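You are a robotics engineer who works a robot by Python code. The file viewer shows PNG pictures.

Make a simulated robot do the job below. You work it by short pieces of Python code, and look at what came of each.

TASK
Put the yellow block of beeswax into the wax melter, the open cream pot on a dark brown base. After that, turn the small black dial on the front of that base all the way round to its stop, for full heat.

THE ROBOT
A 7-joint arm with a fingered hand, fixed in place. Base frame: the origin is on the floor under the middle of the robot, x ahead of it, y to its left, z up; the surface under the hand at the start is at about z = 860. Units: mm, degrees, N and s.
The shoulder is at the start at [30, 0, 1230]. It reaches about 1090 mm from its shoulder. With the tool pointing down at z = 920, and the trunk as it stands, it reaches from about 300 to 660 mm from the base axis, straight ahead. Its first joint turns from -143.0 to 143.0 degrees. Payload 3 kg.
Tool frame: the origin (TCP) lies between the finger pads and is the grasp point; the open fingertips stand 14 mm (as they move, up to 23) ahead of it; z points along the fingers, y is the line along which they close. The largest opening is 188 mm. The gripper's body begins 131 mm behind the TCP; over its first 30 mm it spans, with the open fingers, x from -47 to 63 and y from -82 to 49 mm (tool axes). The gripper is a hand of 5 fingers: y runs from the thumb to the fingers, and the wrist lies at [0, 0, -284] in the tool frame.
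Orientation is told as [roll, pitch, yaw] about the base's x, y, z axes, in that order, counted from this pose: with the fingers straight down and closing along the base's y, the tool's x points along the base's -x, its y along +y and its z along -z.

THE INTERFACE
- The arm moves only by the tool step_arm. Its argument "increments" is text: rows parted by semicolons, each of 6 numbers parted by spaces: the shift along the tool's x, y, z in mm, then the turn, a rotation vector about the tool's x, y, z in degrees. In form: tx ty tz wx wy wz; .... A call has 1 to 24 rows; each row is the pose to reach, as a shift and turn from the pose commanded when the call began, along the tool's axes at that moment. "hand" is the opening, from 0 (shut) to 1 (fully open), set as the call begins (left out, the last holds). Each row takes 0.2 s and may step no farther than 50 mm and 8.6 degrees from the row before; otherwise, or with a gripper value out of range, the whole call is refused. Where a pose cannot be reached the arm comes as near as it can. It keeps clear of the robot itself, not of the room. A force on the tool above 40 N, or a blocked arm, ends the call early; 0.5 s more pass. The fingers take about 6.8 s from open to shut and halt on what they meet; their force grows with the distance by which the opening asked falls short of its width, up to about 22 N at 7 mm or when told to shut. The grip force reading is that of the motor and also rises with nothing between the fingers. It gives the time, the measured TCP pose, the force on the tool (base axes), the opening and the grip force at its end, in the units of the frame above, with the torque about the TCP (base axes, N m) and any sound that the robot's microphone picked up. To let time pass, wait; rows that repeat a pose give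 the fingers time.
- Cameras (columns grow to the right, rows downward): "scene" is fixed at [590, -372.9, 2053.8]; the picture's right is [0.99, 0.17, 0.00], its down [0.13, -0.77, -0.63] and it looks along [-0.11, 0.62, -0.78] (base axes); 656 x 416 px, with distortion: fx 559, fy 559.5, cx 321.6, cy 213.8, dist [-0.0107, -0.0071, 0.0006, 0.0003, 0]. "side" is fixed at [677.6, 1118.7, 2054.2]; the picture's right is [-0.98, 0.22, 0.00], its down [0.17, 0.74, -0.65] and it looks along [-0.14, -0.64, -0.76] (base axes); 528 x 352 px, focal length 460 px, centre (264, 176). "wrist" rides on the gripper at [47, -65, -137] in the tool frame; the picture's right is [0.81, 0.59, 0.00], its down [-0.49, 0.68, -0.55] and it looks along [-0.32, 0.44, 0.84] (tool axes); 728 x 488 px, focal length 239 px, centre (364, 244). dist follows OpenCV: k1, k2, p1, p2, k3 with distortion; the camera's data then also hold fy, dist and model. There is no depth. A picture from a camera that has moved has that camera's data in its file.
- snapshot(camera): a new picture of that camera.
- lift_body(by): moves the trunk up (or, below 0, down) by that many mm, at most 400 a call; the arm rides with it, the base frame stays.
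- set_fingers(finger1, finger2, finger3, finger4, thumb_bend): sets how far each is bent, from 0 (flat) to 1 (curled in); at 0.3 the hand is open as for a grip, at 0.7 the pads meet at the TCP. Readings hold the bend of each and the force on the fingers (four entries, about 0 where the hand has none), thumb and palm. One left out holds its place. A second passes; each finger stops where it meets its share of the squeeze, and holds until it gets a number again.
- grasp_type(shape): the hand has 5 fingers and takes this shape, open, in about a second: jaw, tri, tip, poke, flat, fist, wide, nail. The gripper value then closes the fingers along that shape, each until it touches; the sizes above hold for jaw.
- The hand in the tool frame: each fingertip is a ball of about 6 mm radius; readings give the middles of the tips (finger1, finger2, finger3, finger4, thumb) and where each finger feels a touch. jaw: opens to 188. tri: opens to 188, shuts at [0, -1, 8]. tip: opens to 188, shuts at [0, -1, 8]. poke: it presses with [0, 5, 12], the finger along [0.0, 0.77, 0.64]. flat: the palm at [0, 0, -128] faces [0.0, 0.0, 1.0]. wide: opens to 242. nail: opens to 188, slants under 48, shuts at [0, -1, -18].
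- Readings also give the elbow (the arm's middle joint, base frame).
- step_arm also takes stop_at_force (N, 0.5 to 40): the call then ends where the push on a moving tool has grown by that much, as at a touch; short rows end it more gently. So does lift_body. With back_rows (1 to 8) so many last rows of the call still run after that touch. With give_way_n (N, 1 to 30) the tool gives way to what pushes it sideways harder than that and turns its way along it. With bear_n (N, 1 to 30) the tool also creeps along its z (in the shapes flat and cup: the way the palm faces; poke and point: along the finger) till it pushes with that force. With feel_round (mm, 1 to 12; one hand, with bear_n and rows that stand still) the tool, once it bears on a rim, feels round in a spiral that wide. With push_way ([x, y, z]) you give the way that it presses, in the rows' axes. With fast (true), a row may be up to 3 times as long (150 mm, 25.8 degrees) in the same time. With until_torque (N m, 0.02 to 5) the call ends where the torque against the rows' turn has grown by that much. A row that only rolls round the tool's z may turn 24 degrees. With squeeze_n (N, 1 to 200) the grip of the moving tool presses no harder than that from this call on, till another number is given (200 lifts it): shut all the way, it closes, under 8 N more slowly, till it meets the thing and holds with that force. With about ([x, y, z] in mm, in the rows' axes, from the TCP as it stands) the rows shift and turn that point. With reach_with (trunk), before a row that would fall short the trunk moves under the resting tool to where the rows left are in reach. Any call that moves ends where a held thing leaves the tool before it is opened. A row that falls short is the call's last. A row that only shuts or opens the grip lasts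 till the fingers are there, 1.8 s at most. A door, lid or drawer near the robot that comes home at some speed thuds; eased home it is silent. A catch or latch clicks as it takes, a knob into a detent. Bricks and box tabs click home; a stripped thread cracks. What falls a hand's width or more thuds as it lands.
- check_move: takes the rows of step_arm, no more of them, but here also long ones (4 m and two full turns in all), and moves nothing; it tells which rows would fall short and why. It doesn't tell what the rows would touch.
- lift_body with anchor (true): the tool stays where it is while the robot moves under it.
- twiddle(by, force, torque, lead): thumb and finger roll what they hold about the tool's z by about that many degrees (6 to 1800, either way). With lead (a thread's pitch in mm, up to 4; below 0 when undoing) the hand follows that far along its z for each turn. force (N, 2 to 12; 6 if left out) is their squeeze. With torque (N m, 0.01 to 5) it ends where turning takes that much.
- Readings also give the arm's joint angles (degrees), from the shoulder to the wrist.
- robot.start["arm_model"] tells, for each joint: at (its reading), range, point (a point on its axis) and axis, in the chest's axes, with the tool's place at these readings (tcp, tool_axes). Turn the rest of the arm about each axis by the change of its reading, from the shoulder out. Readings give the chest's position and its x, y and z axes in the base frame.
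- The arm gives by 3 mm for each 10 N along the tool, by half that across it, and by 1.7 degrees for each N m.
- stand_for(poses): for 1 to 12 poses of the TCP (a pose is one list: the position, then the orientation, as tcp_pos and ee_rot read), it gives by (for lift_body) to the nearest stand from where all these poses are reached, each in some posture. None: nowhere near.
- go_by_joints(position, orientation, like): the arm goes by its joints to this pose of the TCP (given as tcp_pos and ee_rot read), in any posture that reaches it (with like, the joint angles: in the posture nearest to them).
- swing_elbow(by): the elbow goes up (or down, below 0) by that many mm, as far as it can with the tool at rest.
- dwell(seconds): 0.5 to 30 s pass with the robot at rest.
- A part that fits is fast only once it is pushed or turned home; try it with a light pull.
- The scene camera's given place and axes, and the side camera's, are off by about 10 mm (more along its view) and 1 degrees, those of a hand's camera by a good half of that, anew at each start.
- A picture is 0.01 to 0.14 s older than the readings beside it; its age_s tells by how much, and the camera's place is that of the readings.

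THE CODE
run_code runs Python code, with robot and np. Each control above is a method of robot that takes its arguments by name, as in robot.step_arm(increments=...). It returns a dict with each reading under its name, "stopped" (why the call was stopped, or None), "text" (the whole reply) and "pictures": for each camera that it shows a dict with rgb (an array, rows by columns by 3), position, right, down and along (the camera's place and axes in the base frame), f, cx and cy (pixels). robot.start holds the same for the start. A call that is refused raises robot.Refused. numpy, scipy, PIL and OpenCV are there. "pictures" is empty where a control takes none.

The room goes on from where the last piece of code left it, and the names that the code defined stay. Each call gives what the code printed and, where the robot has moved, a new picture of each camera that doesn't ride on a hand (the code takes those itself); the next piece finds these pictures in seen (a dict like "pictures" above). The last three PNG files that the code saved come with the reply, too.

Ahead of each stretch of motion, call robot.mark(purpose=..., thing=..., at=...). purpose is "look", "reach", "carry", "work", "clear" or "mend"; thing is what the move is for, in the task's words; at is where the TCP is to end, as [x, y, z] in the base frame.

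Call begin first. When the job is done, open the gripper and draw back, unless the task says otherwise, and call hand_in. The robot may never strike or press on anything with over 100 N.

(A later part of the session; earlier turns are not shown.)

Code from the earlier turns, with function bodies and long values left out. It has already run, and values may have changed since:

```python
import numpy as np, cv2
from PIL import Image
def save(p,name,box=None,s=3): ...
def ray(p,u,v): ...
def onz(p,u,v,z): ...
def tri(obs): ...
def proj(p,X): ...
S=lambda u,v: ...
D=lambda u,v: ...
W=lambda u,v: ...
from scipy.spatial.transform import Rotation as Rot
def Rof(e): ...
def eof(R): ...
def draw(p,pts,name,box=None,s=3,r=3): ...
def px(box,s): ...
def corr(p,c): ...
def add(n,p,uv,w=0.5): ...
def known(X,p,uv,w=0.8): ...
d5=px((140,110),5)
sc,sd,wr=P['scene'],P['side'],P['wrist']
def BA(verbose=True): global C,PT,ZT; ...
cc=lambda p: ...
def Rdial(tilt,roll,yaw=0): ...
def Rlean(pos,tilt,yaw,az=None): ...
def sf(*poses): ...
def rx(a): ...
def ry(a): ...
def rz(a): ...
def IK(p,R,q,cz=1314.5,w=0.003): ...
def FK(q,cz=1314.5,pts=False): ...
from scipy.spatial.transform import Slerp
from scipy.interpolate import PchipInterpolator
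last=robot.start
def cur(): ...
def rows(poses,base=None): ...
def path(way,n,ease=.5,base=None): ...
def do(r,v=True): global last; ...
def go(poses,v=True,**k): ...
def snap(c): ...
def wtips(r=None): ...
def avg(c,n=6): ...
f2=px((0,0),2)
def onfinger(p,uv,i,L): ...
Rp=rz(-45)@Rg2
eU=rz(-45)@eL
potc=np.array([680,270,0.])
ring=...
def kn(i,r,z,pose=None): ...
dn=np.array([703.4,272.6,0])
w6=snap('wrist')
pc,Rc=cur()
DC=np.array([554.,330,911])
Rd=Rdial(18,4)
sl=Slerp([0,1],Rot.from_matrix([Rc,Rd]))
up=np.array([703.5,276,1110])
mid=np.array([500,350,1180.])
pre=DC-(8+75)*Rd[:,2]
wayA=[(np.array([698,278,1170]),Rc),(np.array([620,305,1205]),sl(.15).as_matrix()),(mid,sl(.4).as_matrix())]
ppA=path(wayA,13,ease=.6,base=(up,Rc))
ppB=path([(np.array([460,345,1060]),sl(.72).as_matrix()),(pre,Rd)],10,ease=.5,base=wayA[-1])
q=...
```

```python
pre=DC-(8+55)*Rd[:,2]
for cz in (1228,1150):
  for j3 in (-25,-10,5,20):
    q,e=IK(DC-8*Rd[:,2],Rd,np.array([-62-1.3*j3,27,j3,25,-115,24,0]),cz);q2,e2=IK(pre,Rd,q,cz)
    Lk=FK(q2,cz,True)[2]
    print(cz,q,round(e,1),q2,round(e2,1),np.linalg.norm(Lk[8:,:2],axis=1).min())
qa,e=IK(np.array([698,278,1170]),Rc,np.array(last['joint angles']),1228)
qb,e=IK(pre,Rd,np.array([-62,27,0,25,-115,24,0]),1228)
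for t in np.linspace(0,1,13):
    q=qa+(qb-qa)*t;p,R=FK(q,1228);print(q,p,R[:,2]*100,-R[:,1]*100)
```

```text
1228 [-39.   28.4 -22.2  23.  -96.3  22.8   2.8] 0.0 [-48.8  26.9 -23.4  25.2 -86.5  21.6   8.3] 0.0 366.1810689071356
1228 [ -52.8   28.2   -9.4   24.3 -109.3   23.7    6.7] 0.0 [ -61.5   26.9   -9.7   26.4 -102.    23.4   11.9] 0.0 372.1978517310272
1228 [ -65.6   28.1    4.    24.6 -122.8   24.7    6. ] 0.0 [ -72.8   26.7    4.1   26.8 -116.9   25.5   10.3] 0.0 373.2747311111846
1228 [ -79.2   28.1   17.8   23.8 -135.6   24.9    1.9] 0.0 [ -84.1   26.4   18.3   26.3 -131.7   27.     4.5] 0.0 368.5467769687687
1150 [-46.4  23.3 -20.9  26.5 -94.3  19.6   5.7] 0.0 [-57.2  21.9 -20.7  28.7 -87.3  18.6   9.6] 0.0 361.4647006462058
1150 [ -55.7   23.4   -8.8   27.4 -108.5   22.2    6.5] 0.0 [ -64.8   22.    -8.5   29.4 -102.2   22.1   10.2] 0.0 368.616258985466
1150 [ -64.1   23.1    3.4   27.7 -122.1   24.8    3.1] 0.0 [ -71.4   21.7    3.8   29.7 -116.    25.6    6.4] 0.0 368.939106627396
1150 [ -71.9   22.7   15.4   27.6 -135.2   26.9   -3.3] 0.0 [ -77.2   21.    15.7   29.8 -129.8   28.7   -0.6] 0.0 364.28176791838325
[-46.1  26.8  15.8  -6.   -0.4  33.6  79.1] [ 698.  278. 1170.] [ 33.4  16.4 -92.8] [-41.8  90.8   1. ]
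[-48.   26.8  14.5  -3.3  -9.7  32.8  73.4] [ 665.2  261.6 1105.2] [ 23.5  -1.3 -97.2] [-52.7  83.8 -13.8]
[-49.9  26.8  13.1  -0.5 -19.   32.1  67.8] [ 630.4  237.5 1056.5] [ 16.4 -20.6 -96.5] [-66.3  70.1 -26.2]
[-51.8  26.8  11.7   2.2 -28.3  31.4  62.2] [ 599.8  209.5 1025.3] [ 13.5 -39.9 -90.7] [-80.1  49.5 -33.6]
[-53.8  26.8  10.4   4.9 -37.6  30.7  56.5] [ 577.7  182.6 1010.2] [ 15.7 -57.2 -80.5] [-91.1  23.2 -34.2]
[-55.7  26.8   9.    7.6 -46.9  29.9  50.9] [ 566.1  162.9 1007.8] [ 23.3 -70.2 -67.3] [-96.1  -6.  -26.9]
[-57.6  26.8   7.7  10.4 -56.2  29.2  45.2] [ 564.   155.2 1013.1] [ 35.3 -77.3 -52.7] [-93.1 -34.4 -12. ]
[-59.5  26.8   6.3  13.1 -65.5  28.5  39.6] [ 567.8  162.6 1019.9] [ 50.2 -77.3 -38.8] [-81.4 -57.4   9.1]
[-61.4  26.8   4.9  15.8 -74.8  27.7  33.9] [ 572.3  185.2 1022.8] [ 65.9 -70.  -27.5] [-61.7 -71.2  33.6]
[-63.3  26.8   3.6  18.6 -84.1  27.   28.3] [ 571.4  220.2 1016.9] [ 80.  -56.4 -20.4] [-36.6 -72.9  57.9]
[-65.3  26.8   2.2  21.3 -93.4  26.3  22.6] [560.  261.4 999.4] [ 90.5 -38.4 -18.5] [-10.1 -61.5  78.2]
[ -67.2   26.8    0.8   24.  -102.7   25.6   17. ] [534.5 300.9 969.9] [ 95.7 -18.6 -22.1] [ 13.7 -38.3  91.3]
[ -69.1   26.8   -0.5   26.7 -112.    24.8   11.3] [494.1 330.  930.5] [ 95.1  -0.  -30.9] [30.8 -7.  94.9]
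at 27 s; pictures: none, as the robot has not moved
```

```python
def RL(lean,az,psi): return Rlean(0,lean,psi,az)
print(Rot.from_matrix(Rd.T@RL(72,0,86)).as_rotvec(degrees=True))
H=np.array([478,340,1000.])
def keypath(K,n,ease=.4):
    K=np.array(K,float);Rs=Rot.from_matrix([RL(*k[3:]) for k in K])
    d=np.maximum(np.linalg.norm(np.diff(K[:,:3],axis=0),axis=1),4*np.degrees((Rs[:-1].inv()*Rs[1:]).magnitude()))
    t=np.r_[0,np.cumsum(d)];t/=t[-1];u=np.arange(1,n+1)/n;u=np.clip((1-ease)*u+ease*(3*u*u-2*u**3),0,1)
    return [(k[:3],RL(*k[3:])) for k in PchipInterpolator(t,K)(u)]
Klong=[[700,277,1180,21.8,25,-155.5],[600,300,1205,19,0,-110],[500,340,1170,30,-25,-45],[475,345,1080,52,-20,25],[*H,72,0,86]]
Kshort=[[700,277,1180,21.8,25,-155.5],[600,300,1205,25,25,-180],[500,340,1170,40,25,-210],[475,345,1080,56,15,-245],[*H,72,0,-274]]
for K in (Klong,Kshort):
    pp=keypath(K,20)+[(DC-45*Rd[:,2],Rd),(DC-8*Rd[:,2],Rd)]
    q=np.array(last['joint angles'])
    for p,R in pp:
        q,e=IK(p,R,q,1228);print(p,q,round(e,1))
    print(robot.check_move(increments=rows([(np.array([700,277,1180]),Rc)]+pp))['text'])
```

```text
[-0.  0.  0.]
[ 681.3  280.6 1187.2] [-49.6  26.2  16.3  -6.2  -4.9  34.6  72.1] 0.0
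[ 660.3  284.9 1194.2] [-56.7  25.8  19.1  -6.6  -9.   35.3  62.7] 0.0
[ 637.8  290.  1200.2] [-63.8  25.6  21.7  -7.  -13.2  36.   52.3] 0.0
[ 614.9  295.7 1204.1] [-70.9  25.4  24.1  -7.5 -17.1  36.6  41.1] 0.0
[ 592.6  302.4 1204.8] [-77.7  25.4  26.3  -7.9 -20.7  37.   29.4] 0.0
[ 568.9  311.1 1201.7] [-85.8  25.7  29.1  -8.4 -24.   37.1  17.5] 0.0
[ 544.9  321.2 1195.4] [-94.3  26.4  31.9  -8.8 -27.   37.    5.9] 0.0
[ 523.1  330.9 1186.6] [-101.9   27.3   34.2   -9.   -29.2   36.7   -5.2] 0.0
[ 506.3  338.  1176.2] [-111.5   24.1   36.    -5.6  -42.1   33.1  -12.6] 0.0
[ 496.6  340.7 1165.1] [-114.8   13.7   36.     3.7  -76.    28.    -2.2] 0.0
[ 489.   342.3 1149.8] [-111.3   10.9   36.     9.   -89.1   27.4    0.2] 0.0
[ 482.7  343.6 1131.3] [-108.1   10.5   36.    12.7  -96.7   27.2   -1. ] 0.0
[ 478.   344.5 1111.3] [-105.8   11.2   36.    15.4 -102.8   27.    -3.6] 0.0
[ 475.5  344.9 1091.7] [-104.5   12.3   36.    17.4 -108.1   27.    -7.4] 0.0
[ 475.   345.  1073.8] [-103.8   13.6   36.    18.9 -113.    27.   -11.8] 0.0
[ 475.1  344.5 1056.8] [-102.1   14.7   36.    20.8 -119.6   27.3  -14.2] 0.0
[ 475.4  343.6 1040.6] [ -99.5   15.8   36.    23.1 -127.7   28.1  -15. ] 0.0
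[ 476.   342.4 1025.5] [ -96.3   17.1   35.7   25.3 -136.    29.2  -14.9] 0.0
[ 476.9  341.2 1011.9] [ -93.    18.6   34.9   27.2 -143.4   30.5  -14.5] 0.0
[ 478.  340. 1000.] [ -90.2   20.2   33.7   28.5 -149.4   31.7  -14.1] 0.0
[511.2 330.  924.9] [ -95.    26.7   30.4   23.9 -143.6   25.9   -2.6] 0.0
[546.4 330.  913.5] [ -91.9   28.4   28.2   22.  -142.7   23.6   -2.1] 0.0
would fall short: row 21, 22 (row 21: joint 3, 7 at its end (1 is at the shoulder); short by 6.0 mm and 4.0 degrees; another posture of the arm reaches the last pose; with reach_with the robot looks for a place from which the rows are in reach)
fingertips at the last pose, as now bent (base frame): [[558.0, 283.0, 920.0], [542.0, 309.0, 878.0], [544.0, 354.0, 881.0], [559.0, 369.0, 924.0], [571.0, 326.0, 954.0]]
[ 683.1  280.1 1187. ] [-52.1  26.3  18.7  -6.4  -2.7  34.3  82.1] 0.0
[ 664.   284.  1193.8] [-61.5  25.9  23.8  -6.9  -4.6  34.7  84.8] 0.0
[ 643.1  288.6 1199.6] [-71.1  25.6  28.6  -7.6  -6.3  34.9  88.4] 0.0
[ 621.3  294.  1203.6] [-81.   25.4  33.5  -8.4  -7.7  35.1  92.8] 0.0
[ 599.2  300.2 1205. ] [-95.3  13.7  36.   -0.6 -43.8  26.7 106. ] 0.0
[ 575.3  308.6 1202.7] [-89.    5.1  36.    9.7 -74.6  22.7 138.5] 0.0
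[ 549.9  319.1 1196.7] [-80.1   3.1  36.   16.2 -86.6  21.2 162.7] 0.0
[ 526.1  329.6 1187.7] [-77.7   2.9  36.   17.8 -88.1  20.5 172. ] 21.6
[ 507.4  337.6 1177. ] [-77.7   3.5  36.   17.1 -83.   19.7 172. ] 56.1
[ 496.9  340.7 1165.5] [-74.6   4.3  36.   17.  -77.4  18.2 172. ] 84.7
[ 489.1  342.3 1150. ] [-68.7   5.3  36.   17.9 -71.7  15.9 172. ] 111.5
[ 482.6  343.6 1131.1] [-46.3   7.1 -12.4  33.   27.3  -5.  172. ] 0.0
[ 478.   344.5 1110.8] [-51.1   8.5 -11.7  34.   38.5  -8.3 172. ] 0.0
[ 475.4  344.9 1091. ] [-55.6  10.3  -8.9  34.5  46.6 -12.1 172. ] 0.0
[ 475.   345.  1073.1] [-59.5  12.2  -3.8  34.6  50.1 -16.6 172. ] 0.0
[ 475.1  344.5 1056.1] [-63.6  14.2   2.6  34.3  50.3 -21.1 172. ] 0.0
[ 475.4  343.6 1040. ] [-68.1  16.1   9.3  33.5  48.2 -25.1 172. ] 0.0
[ 476.   342.4 1025.1] [-73.3  17.8  15.7  32.4  45.1 -28.2 172. ] 0.0
[ 476.9  341.2 1011.7] [-79.5  19.4  21.6  30.8  41.9 -30.  172. ] 0.0
[ 478.  340. 1000.] [-86.6  20.9  26.8  28.9  39.7 -30.7 172. ] 0.0
[511.2 330.  924.9] [-102.3   26.4   36.    22.4   34.3  -24.5  172. ] 6.8
[546.4 330.  913.5] [-106.5   29.7   36.    18.7   40.1  -19.9  172. ] 7.6
would fall short: row 20, 21, 22, 23 (row 20: the arm would meet the robot's body; short by 7.0 mm and 2.0 degrees; another posture of the arm reaches the last pose; with reach_with the robot looks for a place from which the rows are in reach)
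fingertips at the last pose, as now bent (base frame): [[558.0, 283.0, 920.0], [542.0, 309.0, 878.0], [544.0, 354.0, 881.0], [559.0, 369.0, 924.0], [571.0, 326.0, 954.0]]
at 27 s; pictures: scene, side
```

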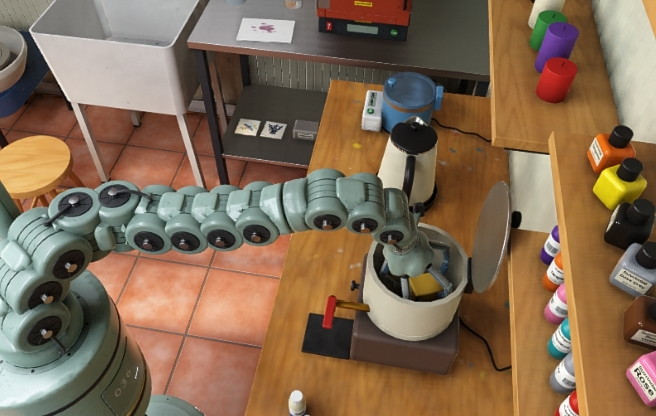

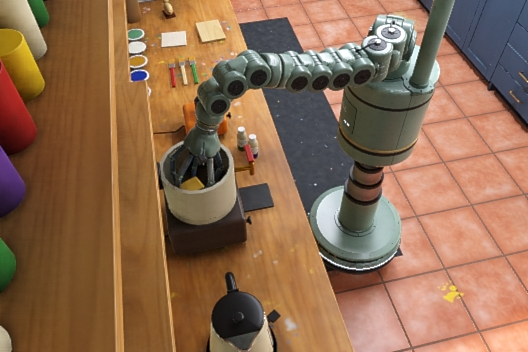

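```python
robot.mark(purpose='clear',thing='yellow block of beeswax',at=[700,277,1178])
pp=path([(np.array([703.8,274,1105]),Rc),(np.array([700,277,1178]),Rc)],10,ease=.5)
go(pp)
w7=snap('wrist');draw(cc(w7),ring(89,1131),'a.png',None,1.5)
for K in ([[700,277,1178,21.8,25,-155.5],[600,300,1200,28,-10,-110],[500,340,1165,42,-32,-45],[475,345,1080,60,-25,25],[*H,72,0,86]],
          [[700,277,1178,21.8,25,-155.5],[600,300,1200,28,-20,-110],[500,330,1165,45,-45,-45],[475,340,1080,62,-30,25],[*H,72,0,86]],
          [[700,277,1178,21.8,25,-155.5],[600,300,1200,30,5,-110],[500,340,1165,42,-5,-45],[475,345,1080,58,-3,25],[*H,72,0,86]]):
    pp=keypath(K,18)+[(DC-45*Rd[:,2],Rd),(DC-8*Rd[:,2],Rd),(DC-8*Rd[:,2],Rd@rz(40)),(DC-8*Rd[:,2],Rd@rz(-40))]
    print(robot.check_move(increments=rows(pp))['text'].split('\n')[0])
```

```text
time: 29.5
tcp_pos: [698.3, 279.6, 1175.7]
ee_rot: [-0.5, 21.1, -155.5]
contact_force: [0.5, 0.1, 0.0]
torque: [-0.01, -0.01, 0.0]
gripper_width: 36.5
grasp_force: 0.0
shape: fingers
bend: [0.52, 0.56, 0.56, 0.55, 0.57]
finger forces: [0.0, 0.0, 0.0, 0.1, 0.0, 0.0]
fingertips: [[45.4, -15.3, 7.4], [23.0, 31.6, 6.8], [-22.3, 31.0, 7.9], [-38.6, -13.0, 6.9], [-0.1, -37.6, 6.9]]
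joint angles: [-40.8, 25.9, 12.2, -4.6, -1.6, 32.9, 81.0]
elbow: [404.3, 178.2, 1420.7]
joints allow a turn about the tool's z of: [90.0, -260.0]
trunk travel left (down, up): [-252.0, 238.0]
chest position: [0.2, -0.6, 1229.3]
chest axes: [[1.0, 0.0, 0.0001], [0.0, 1.0, -0.0001], [-0.0001, 0.0001, 1.0]]
would fall short: row 18, 19, 21, 22 (row 18: joint 3, 7 at its end (1 is at the shoulder); short by 5.0 mm and 3.0 degrees; another posture of the arm reaches the last pose; with reach_with the robot looks for a place from which the rows are in reach)
would fall short: row 18, 19, 21, 22 (row 18: joint 3, 7 at its end (1 is at the shoulder); short by 5.0 mm and 3.0 degrees; another posture of the arm reaches the last pose; with reach_with the robot looks for a place from which the rows are in reach)
would fall short: row 13, 14, 15, 16, 17, 18, 19, 20, 21, 22 (row 13: joint 3, 7 at its end (1 is at the shoulder); short by 2.0 mm and 28.0 degrees; another posture of the arm reaches the last pose; with reach_with the robot looks for a place from which the rows are in reach)
at 29 s; pictures: scene, side, a.png
```

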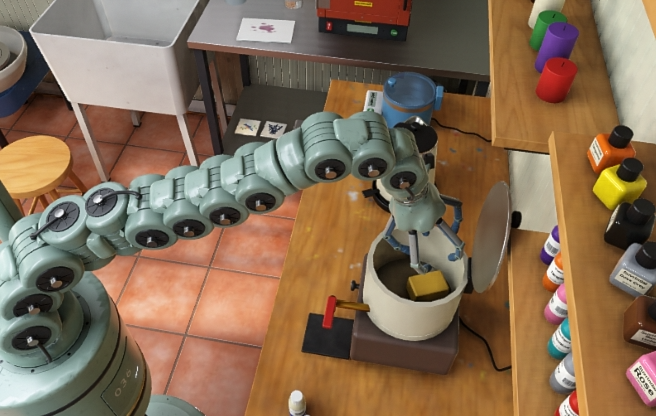

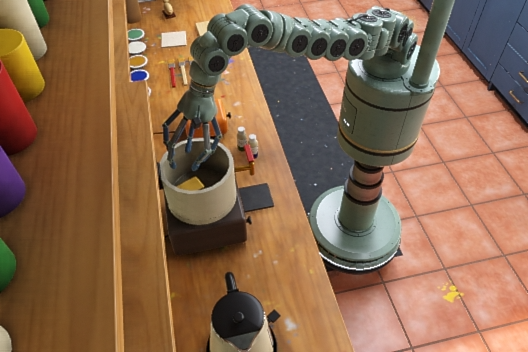

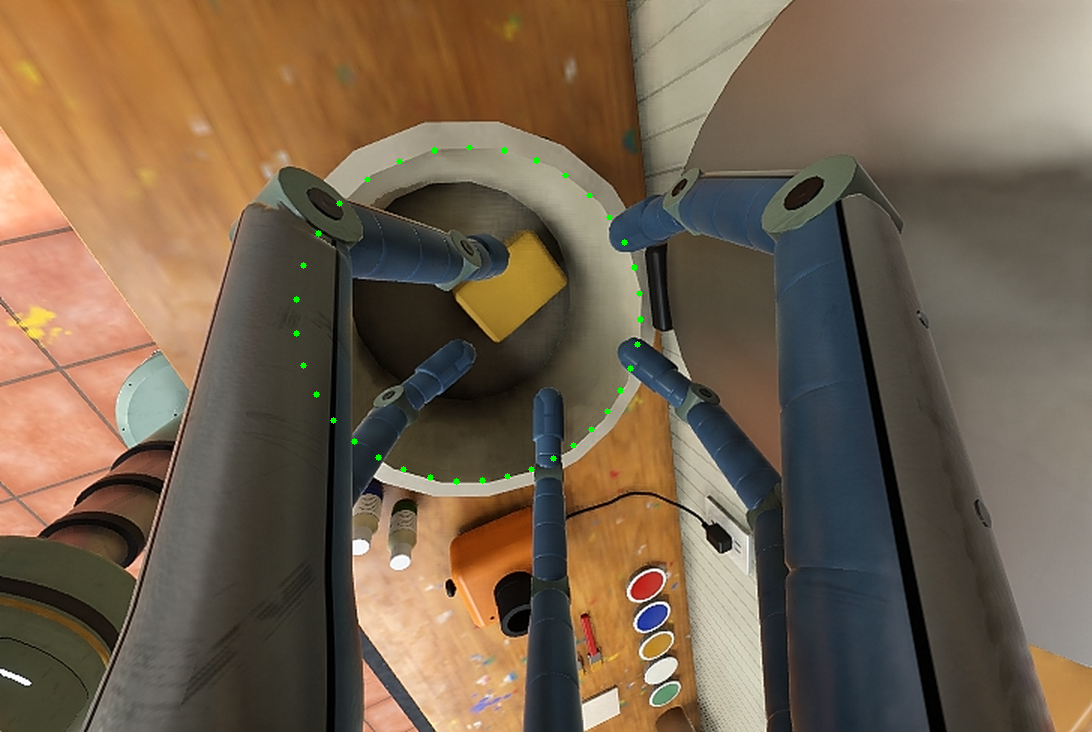

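```python
def rows(poses,base=None):
    p0,Ra=base or cur();out=[];prev=np.zeros(3)
    for p,R in poses:
        w=Rot.from_matrix(Ra.T@R).as_rotvec(degrees=True);n=np.linalg.norm(w)
        if n>1e-6:
            w2=w*(n-360)/n
            if np.linalg.norm(w2-prev)<np.linalg.norm(w-prev): w=w2
        prev=w;out.append(' '.join('%.2f'%v for v in np.r_[Ra.T@(np.array(p)-p0),w]))
    return '; '.join(out)
Ks=([[698.3,279.6,1175.7,21.1,25,-155.5],[600,300,1200,28,-10,-110],[500,340,1165,42,-32,-45],[475,345,1080,60,-25,25],[*H,72,0,86]],
    [[698.3,279.6,1175.7,21.1,25,-155.5],[600,305,1190,26,0,-115],[500,345,1155,36,-15,-55],[472,350,1075,54,-14,20],[*H,72,0,86]],
    [[698.3,279.6,1175.7,21.1,25,-155.5],[600,305,1190,30,5,-110],[500,340,1155,42,-5,-45],[475,345,1080,58,-3,25],[*H,72,0,86]])
for K in Ks:
    pp=keypath(K,18)+[(DC-45*Rd[:,2],Rd),(DC-8*Rd[:,2],Rd),(DC-8*Rd[:,2],Rd@rz(40)),(DC-8*Rd[:,2],Rd),(DC-8*Rd[:,2],Rd@rz(-30))]
    print(robot.check_move(increments=rows(pp))['text'].split('\n')[0])
def handpts(p,R,rt=42):
    out=[]
    for i in range(5):
        for (r0,z0),(r1,z1) in [((30,-137),(75,-66)),((75,-66),(66,-20)),((66,-20),(rt,8))]:
            for t in np.linspace(0,1,5): out.append(kn(i,r0+(r1-r0)*t,z0+(z1-z0)*t,(p,R)))
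    out.append(p+R@np.array([55,-76,-145]))
    return np.array(out)
def clear(X):
    pot=np.hypot(np.maximum(np.linalg.norm(X[:,:2]-potc[:2],axis=1)-100,0),np.maximum(X[:,2]-1131,0)).min()
    box=lambda lo,hi:np.linalg.norm(np.maximum(np.maximum(np.array(lo)-X,X-np.array(hi)),0),axis=1).min()
    return np.array([pot,box([569,160,860],[790,378,993]),box([511,140,983],[590,222,1048]),X[:,2].min()-861])-10
q=np.array(last['joint angles']);prev=cur()[1]
for p,R in keypath(Ks[1],35,.3):
    q,e=IK(p,R,q,1229);print(p,q,round(e,1),clear(handpts(p,R)).round(),round(np.degrees(Rot.from_matrix(prev.T@R).magnitude()),1));prev=R
```

```text
every row is in reach
every row is in reach
every row is in reach
[ 685.6  282.4 1179. ] [-51.9  25.5  17.9  -4.7  -5.7  32.8  74.4] 0.0 [ 15. 153. 125. 285.] 5.2
[ 672.4  285.5 1181.9] [-60.5  25.2  22.   -5.   -9.1  32.6  68.3] 0.0 [ 18. 156. 122. 288.] 5.4
[ 658.7  288.8 1184.6] [-68.   25.1  25.4  -5.4 -12.3  32.6  62.3] 0.0 [ 20. 158. 120. 290.] 5.8
[ 644.8  292.3 1186.7] [-74.9  25.   28.2  -5.8 -15.3  32.5  56.5] 0.0 [ 22. 160. 119. 292.] 6.1
[ 630.8  296.  1188.4] [-81.3  24.9  30.7  -6.3 -18.   32.5  50.7] 0.0 [ 25. 163. 119. 295.] 6.4
[ 616.9  299.8 1189.5] [-87.1  25.   32.9  -6.7 -20.4  32.5  45. ] 0.0 [ 27. 165. 121. 297.] 6.6
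[ 603.4  303.9 1190. ] [-92.6  25.1  34.8  -7.1 -22.3  32.5  39.1] 0.0 [ 29. 164. 122. 296.] 6.8
[ 590.   308.4 1189.6] [-100.1   20.9   36.    -4.1  -37.3   29.2   36.8] 0.0 [ 31. 162. 124. 294.] 7.0
[ 576.   313.7 1187.9] [-104.    13.4   36.     1.8  -63.5   25.4   45.1] 0.0 [ 36. 160. 126. 291.] 7.2
[ 561.6  319.5 1184.9] [-104.1   10.2   36.     5.3  -77.    24.9   50. ] 0.0 [ 41. 159. 127. 287.] 7.4
[ 547.4  325.6 1180.8] [-104.     8.8   36.     7.6  -84.4   25.1   51.3] 0.0 [ 47. 159. 128. 282.] 7.6
[ 533.9  331.5 1175.8] [-104.     8.1   36.     9.3  -89.    25.5   50.5] 0.0 [ 52. 159. 129. 277.] 7.8
[ 521.6  336.8 1170.2] [-104.1    7.9   36.    10.7  -92.3   25.9   48.6] 0.0 [ 53. 156. 130. 273.] 7.9
[ 511.1  341.2 1164.2] [-104.1    7.8   36.    11.9  -95.    26.2   45.9] 0.0 [ 57. 154. 128. 267.] 7.9
[ 503.1  344.2 1158.2] [-103.6    7.8   36.    13.1  -97.5   26.4   42.9] 0.0 [ 61. 152. 125. 259.] 7.9
[ 497.8  345.4 1152.3] [-102.5    7.7   36.    14.4 -100.1   26.5   39.8] 0.0 [ 64. 150. 121. 251.] 7.9
[ 493.1  346.3 1145.6] [-101.3    7.8   36.    15.7 -102.7   26.6   36.6] 0.0 [ 67. 147. 117. 243.] 7.9
[ 488.7  347.2 1138.2] [-100.3    8.    36.    16.9 -105.1   26.7   33.4] 0.0 [ 68. 141. 112. 234.] 8.0
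[ 484.7  347.9 1130.1] [ -99.5    8.3   36.    18.  -107.5   26.8   30.1] 0.0 [ 69. 135. 108. 225.] 8.0
[ 481.2  348.5 1121.5] [ -98.8    8.8   36.    18.9 -109.9   26.9   26.7] 0.0 [ 70. 130. 104. 216.] 8.0
[ 478.1  349.  1112.6] [ -98.4    9.3   36.    19.8 -112.1   27.1   23.1] 0.0 [ 72. 124. 100. 208.] 8.0
[ 475.6  349.4 1103.5] [ -98.1   10.    35.9   20.5 -114.2   27.2   19.5] 0.0 [ 75. 120.  97. 200.] 8.0
[ 473.7  349.7 1094.5] [ -97.8   10.7   35.7   21.1 -116.    27.3   15.8] 0.0 [ 78. 116.  95. 192.] 7.9
[ 472.5  349.9 1085.5] [ -97.7   11.5   35.4   21.7 -117.5   27.3   11.9] 0.0 [ 81. 111.  93. 181.] 7.9
[ 472.   350.  1076.9] [ -97.7   12.4   35.1   22.  -118.8   27.4    7.9] 0.0 [ 84. 104.  92. 168.] 7.8
[ 472.   349.9 1068.5] [ -97.6   13.3   34.7   22.4 -120.1   27.4    4. ] 0.0 [ 87.  98.  92. 156.] 7.7
[ 472.1  349.4 1060.2] [ -97.2   14.1   34.4   23.  -122.1   27.5    0.9] 0.0 [ 87.  93.  92. 145.] 7.4
[ 472.2  348.7 1051.9] [ -96.5   14.9   34.    23.7 -124.7   27.8   -1.7] 0.0 [ 86.  89.  90. 134.] 7.1
[ 472.5  347.7 1043.8] [ -95.5   15.6   33.7   24.6 -127.6   28.1   -3.7] 0.0 [ 85.  86.  86. 125.] 6.9
[ 472.9  346.6 1035.8] [ -94.3   16.4   33.2   25.4 -130.6   28.5   -5.3] 0.0 [ 84.  85.  81. 116.] 6.6
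[ 473.6  345.4 1028.1] [ -93.    17.2   32.7   26.2 -133.7   29.    -6.7] 0.0 [ 83.  82.  77. 108.] 6.3
[ 474.4  344.  1020.6] [ -91.7   18.    32.1   27.  -136.7   29.5   -7.8] 0.0 [ 83.  78.  73. 100.] 6.0
[ 475.4  342.7 1013.4] [ -90.4   18.9   31.4   27.7 -139.6   30.    -8.8] 0.0 [83. 75. 69. 93.] 5.7
[ 476.6  341.3 1006.5] [ -89.3   19.7   30.7   28.3 -142.2   30.6   -9.7] 0.0 [83. 73. 65. 87.] 5.3
[ 478.  340. 1000.] [ -88.3   20.6   30.    28.7 -144.4   31.2  -10.6] 0.0 [83. 71. 62. 82.] 5.0
at 29 s; pictures: scene, side
```

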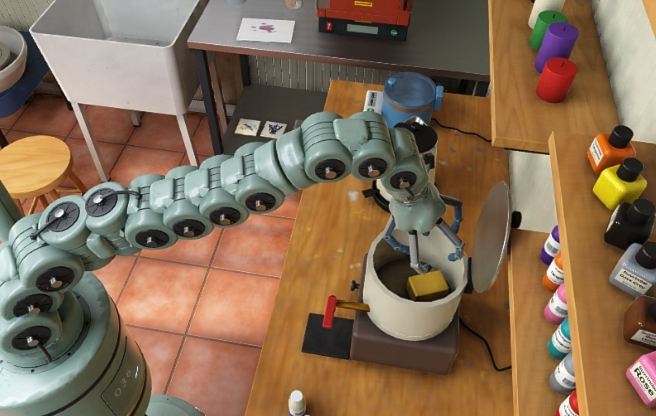

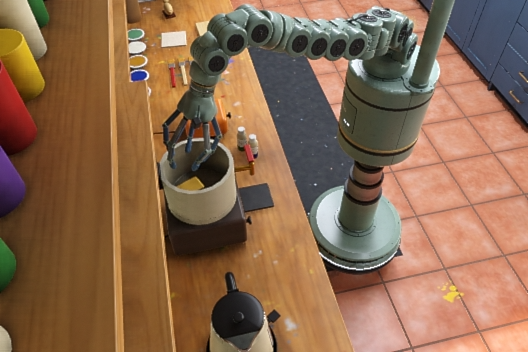

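```python
H=np.array([474,335,972.])
K=[[698.3,279.6,1175.7,21.1,25,-155.5],[600,305,1200,27,0,-115],[500,345,1155,38,-16,-55],[470,350,1065,55,-14,20],[*H,72,0,86]]
pp=keypath(K,35,.3)
robot.mark(purpose='reach',thing='small black dial',at=[546,330,913])
go(pp[:18],v=False);print(last['tcp_pos'],last['joint angles'],last['stopped'])
assert last['stopped'] is None and np.linalg.norm(cur()[0]-pp[17][0])<8
do(robot.step_arm(increments=rows(pp[18:],base=pp[17])))
w8p=avg('wrist');L8=last
draw(cc(w8p),[PT[k] for k in ('dial','Lw','Lm','Lh','d1','d2','d3','d4','m3')],'a.png',None,2,r=2)
```

```text
[492.1, 345.8, 1135.5] [-62.1, 12.9, 1.7, 22.0, -55.8, 18.8, 40.3] None
time: 37.3
tcp_pos: [477.4, 333.9, 971.0]
ee_rot: [-72.0, -3.7, 88.7]
contact_force: [-0.7, 0.1, -0.6]
torque: [0.01, -0.02, 0.0]
gripper_width: 36.5
grasp_force: 0.0
shape: fingers
bend: [0.52, 0.56, 0.56, 0.55, 0.57]
finger forces: [0.0, 0.0, 0.1, 0.1, 0.1, 0.0]
fingertips: [[45.4, -15.3, 7.4], [23.0, 31.6, 6.8], [-22.3, 31.0, 7.9], [-38.6, -13.0, 6.9], [-0.1, -37.6, 6.9]]
joint angles: [-57.6, 24.4, -20.6, 27.4, -85.3, 20.2, 10.0]
elbow: [102.7, 351.0, 1259.2]
joints allow a turn about the tool's z of: [170.0, -180.0]
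trunk travel left (down, up): [-252.0, 238.0]
chest position: [0.1, 0.1, 1229.2]
chest axes: [[1.0, 0.0, -0.0001], [0.0, 1.0, 0.0], [0.0001, 0.0, 1.0]]
at 37 s; pictures: scene, side, a.png
```

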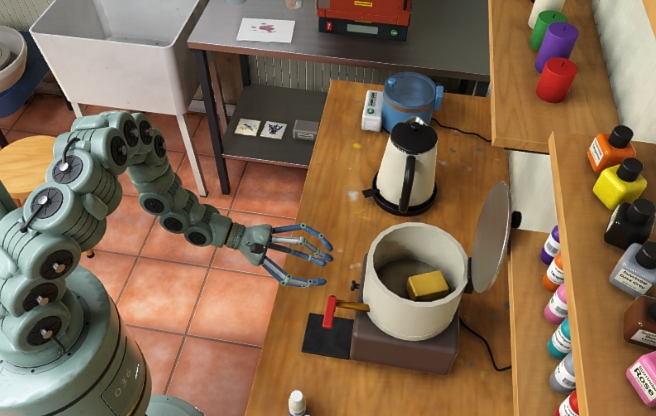

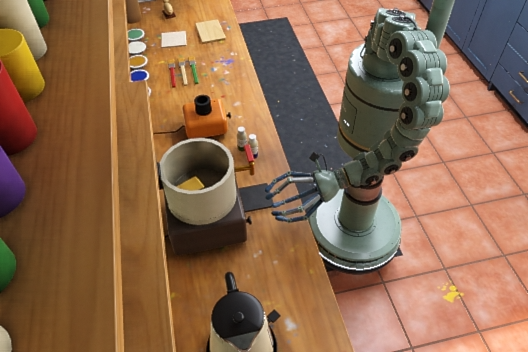

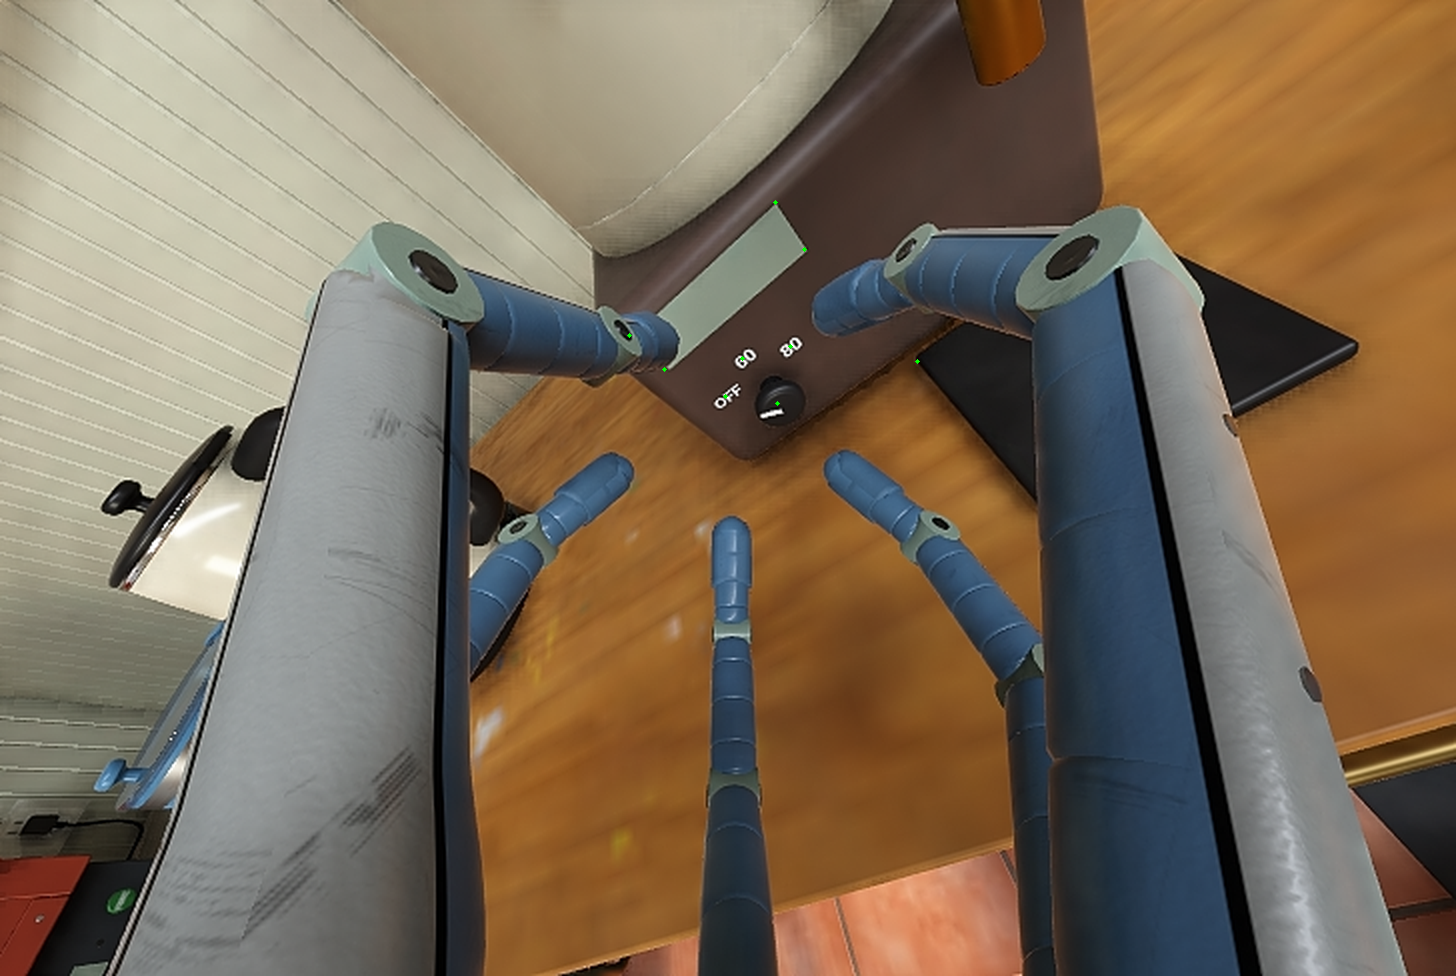

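```python
def rect(p,x,half=40,s=10,c=(330,911)):
    q=cc(p);g=(np.arange(2*half*s)+.5)/s-half
    Y,Z=np.meshgrid(c[0]-g,c[1]-g);d=np.stack([np.full_like(Y,x),Y,Z],-1)-q['position'];z=d@q['along']
    return cv2.remap(np.asarray(p['rgb']).astype(np.float32),(q['cx']+q['f']*(d@q['right'])/z).astype(np.float32),(q['cy']+q['f']*(d@q['down'])/z).astype(np.float32),cv2.INTER_CUBIC).clip(0,255).astype(np.uint8)
def showrect(p,name,xs=(549,554,569.6)):
    ims=[]
    for x in xs:
        im=(255*(rect(p,x,32,8)/255.)**.7).astype(np.uint8);cv2.circle(im,(256,256),2,(0,255,0),-1);cv2.circle(im,(256,256),96,(0,255,0),1);ims.append(im)
    Image.fromarray(np.hstack(ims)).save(name)
showrect(w8p,'a.png')
print('spout',tri([(cc(w8p),*f2(1012,63)),(cc(sd),*d5(561,318))]))
do(robot.grasp_type(shape='tip'))
print(wtips())
w9=snap('wrist');draw(cc(w9),list(wtips()),'b.png',None,1.5,r=2)
save(w8p,'c.png',(345,155,420,230),12)
```

```text
spout (array([519.2, 214.7, 985.6]), [0.1, 0.1])
time: 38.2
tcp_pos: [477.1, 333.8, 970.7]
ee_rot: [-72.0, -3.7, 88.7]
contact_force: [0.1, -0.4, -0.5]
torque: [-0.01, -0.05, -0.03]
gripper_width: 181.2
grasp_force: 0.1
shape: tip
bend: [0.01, 0.3, 0.3, 0.04, 0.32]
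finger forces: [0.0, 0.0, 0.0, 0.1, 0.0, 0.0]
fingertips: [[134.0, -44.5, -14.8], [58.6, 80.2, 7.8], [-57.7, 80.4, 8.4], [-131.8, -43.3, -12.2], [0.0, -99.5, 8.4]]
joint angles: [-57.7, 24.4, -20.7, 27.4, -85.3, 20.2, 10.1]
elbow: [102.7, 351.0, 1259.2]
trunk travel left (down, up): [-252.0, 238.0]
chest position: [0.0, 0.1, 1229.2]
chest axes: [[1.0, 0.0, 0.0], [0.0, 1.0, 0.0], [0.0, 0.0, 1.0]]
[[ 473.7  197.1 1008.9]
 [ 458.5  280.8  888.4]
 [ 461.7  396.8  895.5]
 [ 481.8  462.4 1024.1]
 [ 515.7  327.  1062.5]]
at 38 s; pictures: scene, side, a.png, b.png, c.png
```

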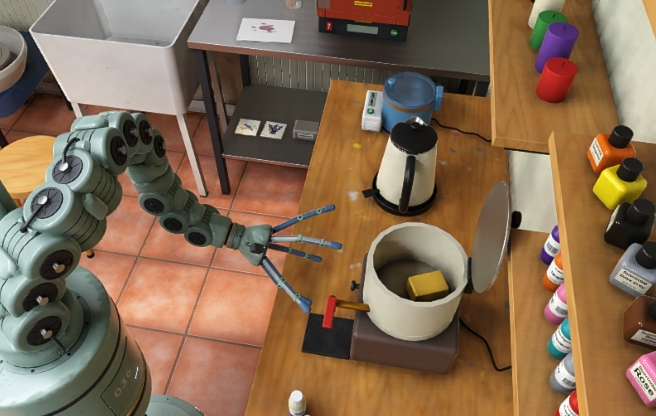

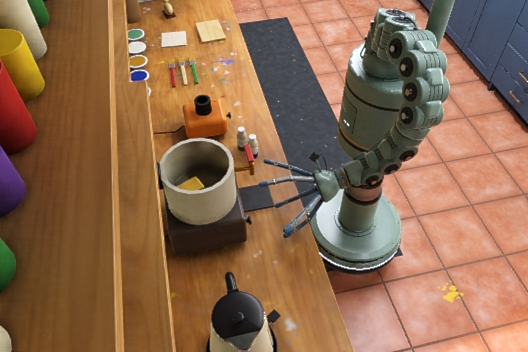

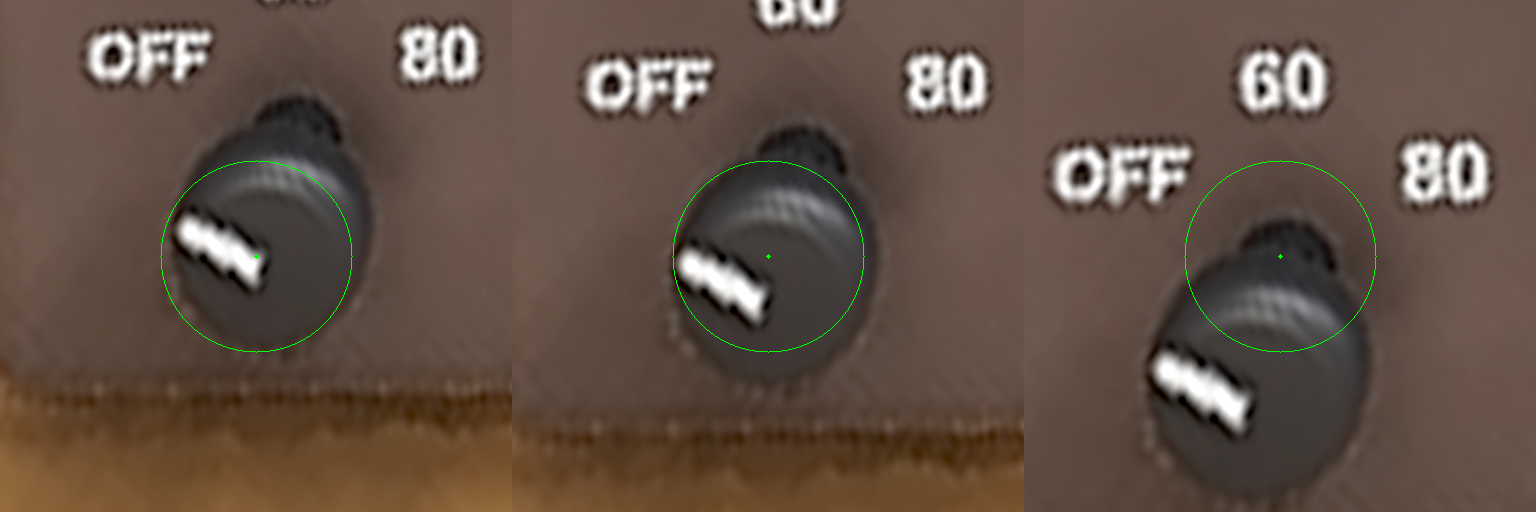

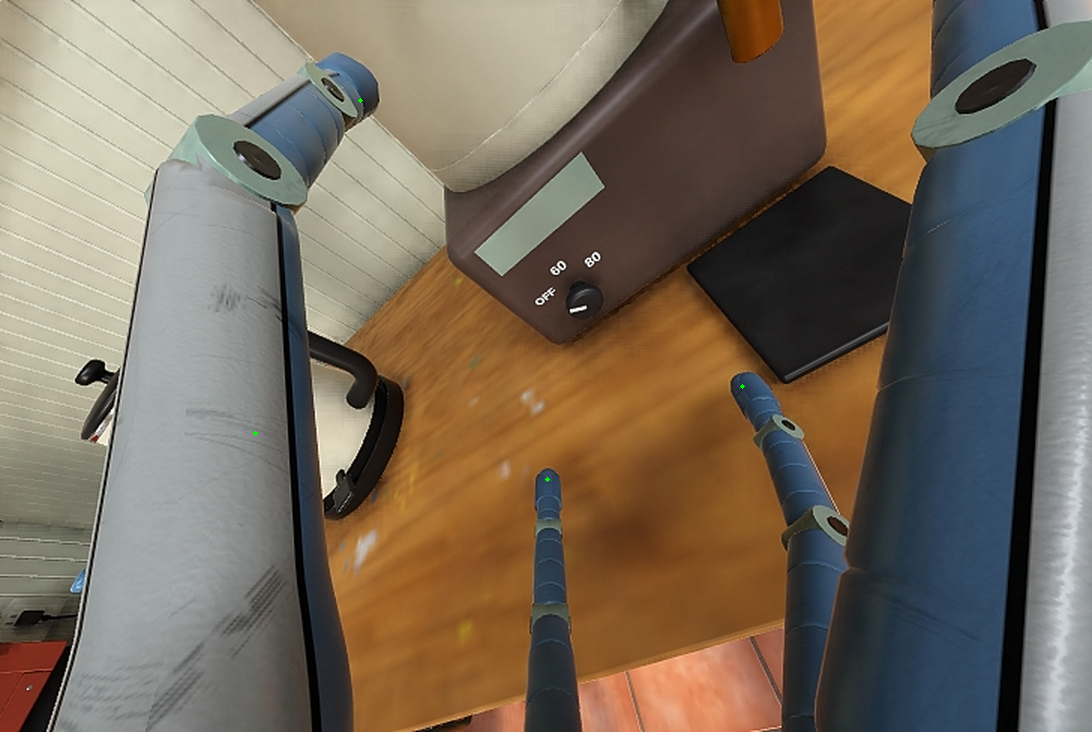

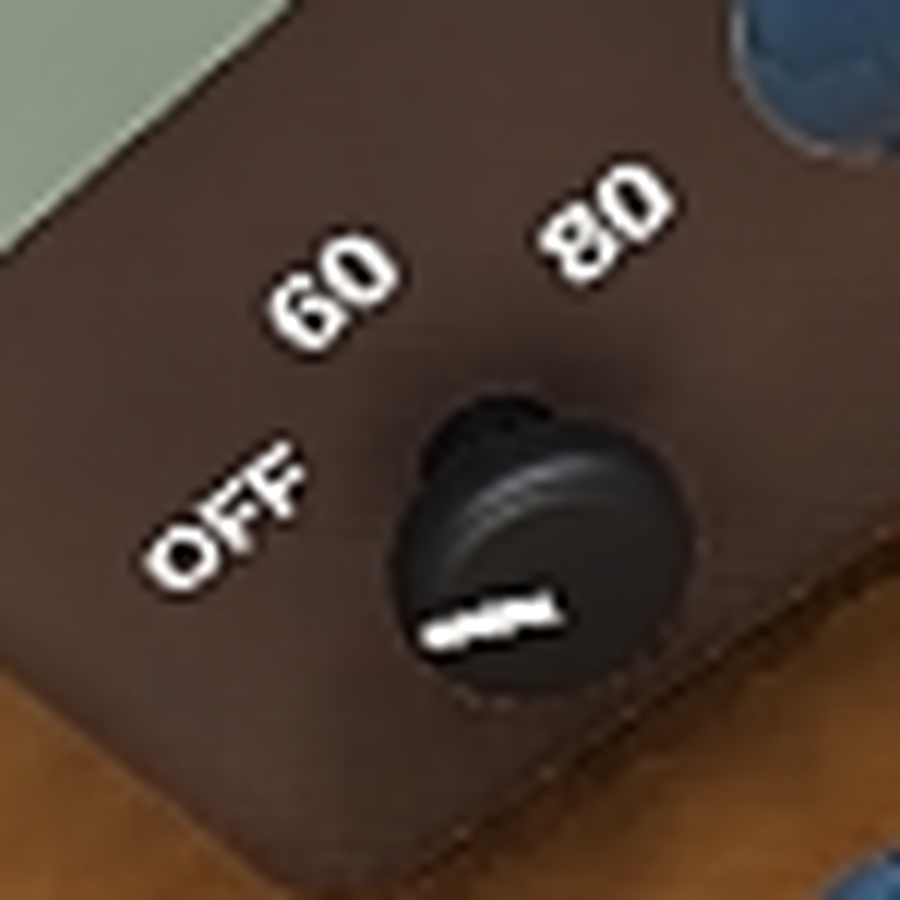

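```python
DC=np.array([554.5,329.4,909.7]);Rd=Rdial(16,1)
robot.mark(purpose='reach',thing='small black dial',at=[545,329.4,912])
go(path([(np.array([512,329.4,928]),Rd)],24,ease=.3),hand=.19)
L10=last;w10p=avg('wrist');print(wtips())
draw(cc(w10p),list(wtips())+[DC],'a.png',None,2,r=2)
sd10=avg('side');draw(cc(sd10),list(wtips()),'b.png',(230,160,340,250),9)
sc10=avg('scene');draw(cc(sc10),list(wtips()),'c.png',(250,225,380,335),8)
```

```text
time: 43.4
tcp_pos: [512.6, 329.3, 928.9]
ee_rot: [-74.1, -0.9, 89.8]
contact_force: [-0.1, -0.8, 0.1]
torque: [-0.01, -0.06, 0.01]
gripper_width: 36.3
grasp_force: 0.1
shape: tip
bend: [0.0, 0.63, 0.63, 0.0, 0.62]
finger forces: [0.0, 0.0, 0.0, 0.0, 0.0, 0.0]
fingertips: [[139.3, -45.0, -19.0], [13.3, 18.9, 7.1], [-14.4, 18.9, 7.0], [-137.9, -44.9, -18.9], [0.3, -24.1, 7.6]]
joint angles: [-48.1, 27.9, -20.5, 24.6, -92.3, 23.3, 4.8]
elbow: [157.9, 341.3, 1216.4]
joints allow a turn about the tool's z of: [170.0, -180.0]
trunk travel left (down, up): [-252.0, 238.0]
chest position: [-0.1, 0.1, 1229.2]
chest axes: [[1.0, 0.0, 0.0001], [0.0, 1.0, 0.0], [-0.0001, 0.0, 1.0]]
[[506.2 189.3 975.2]
 [514.2 316.3 908.6]
 [514.2 344.  909. ]
 [507.2 466.4 979.4]
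 [526.5 328.6 950. ]]
at 43 s; pictures: scene, side, a.png, b.png, c.png
```

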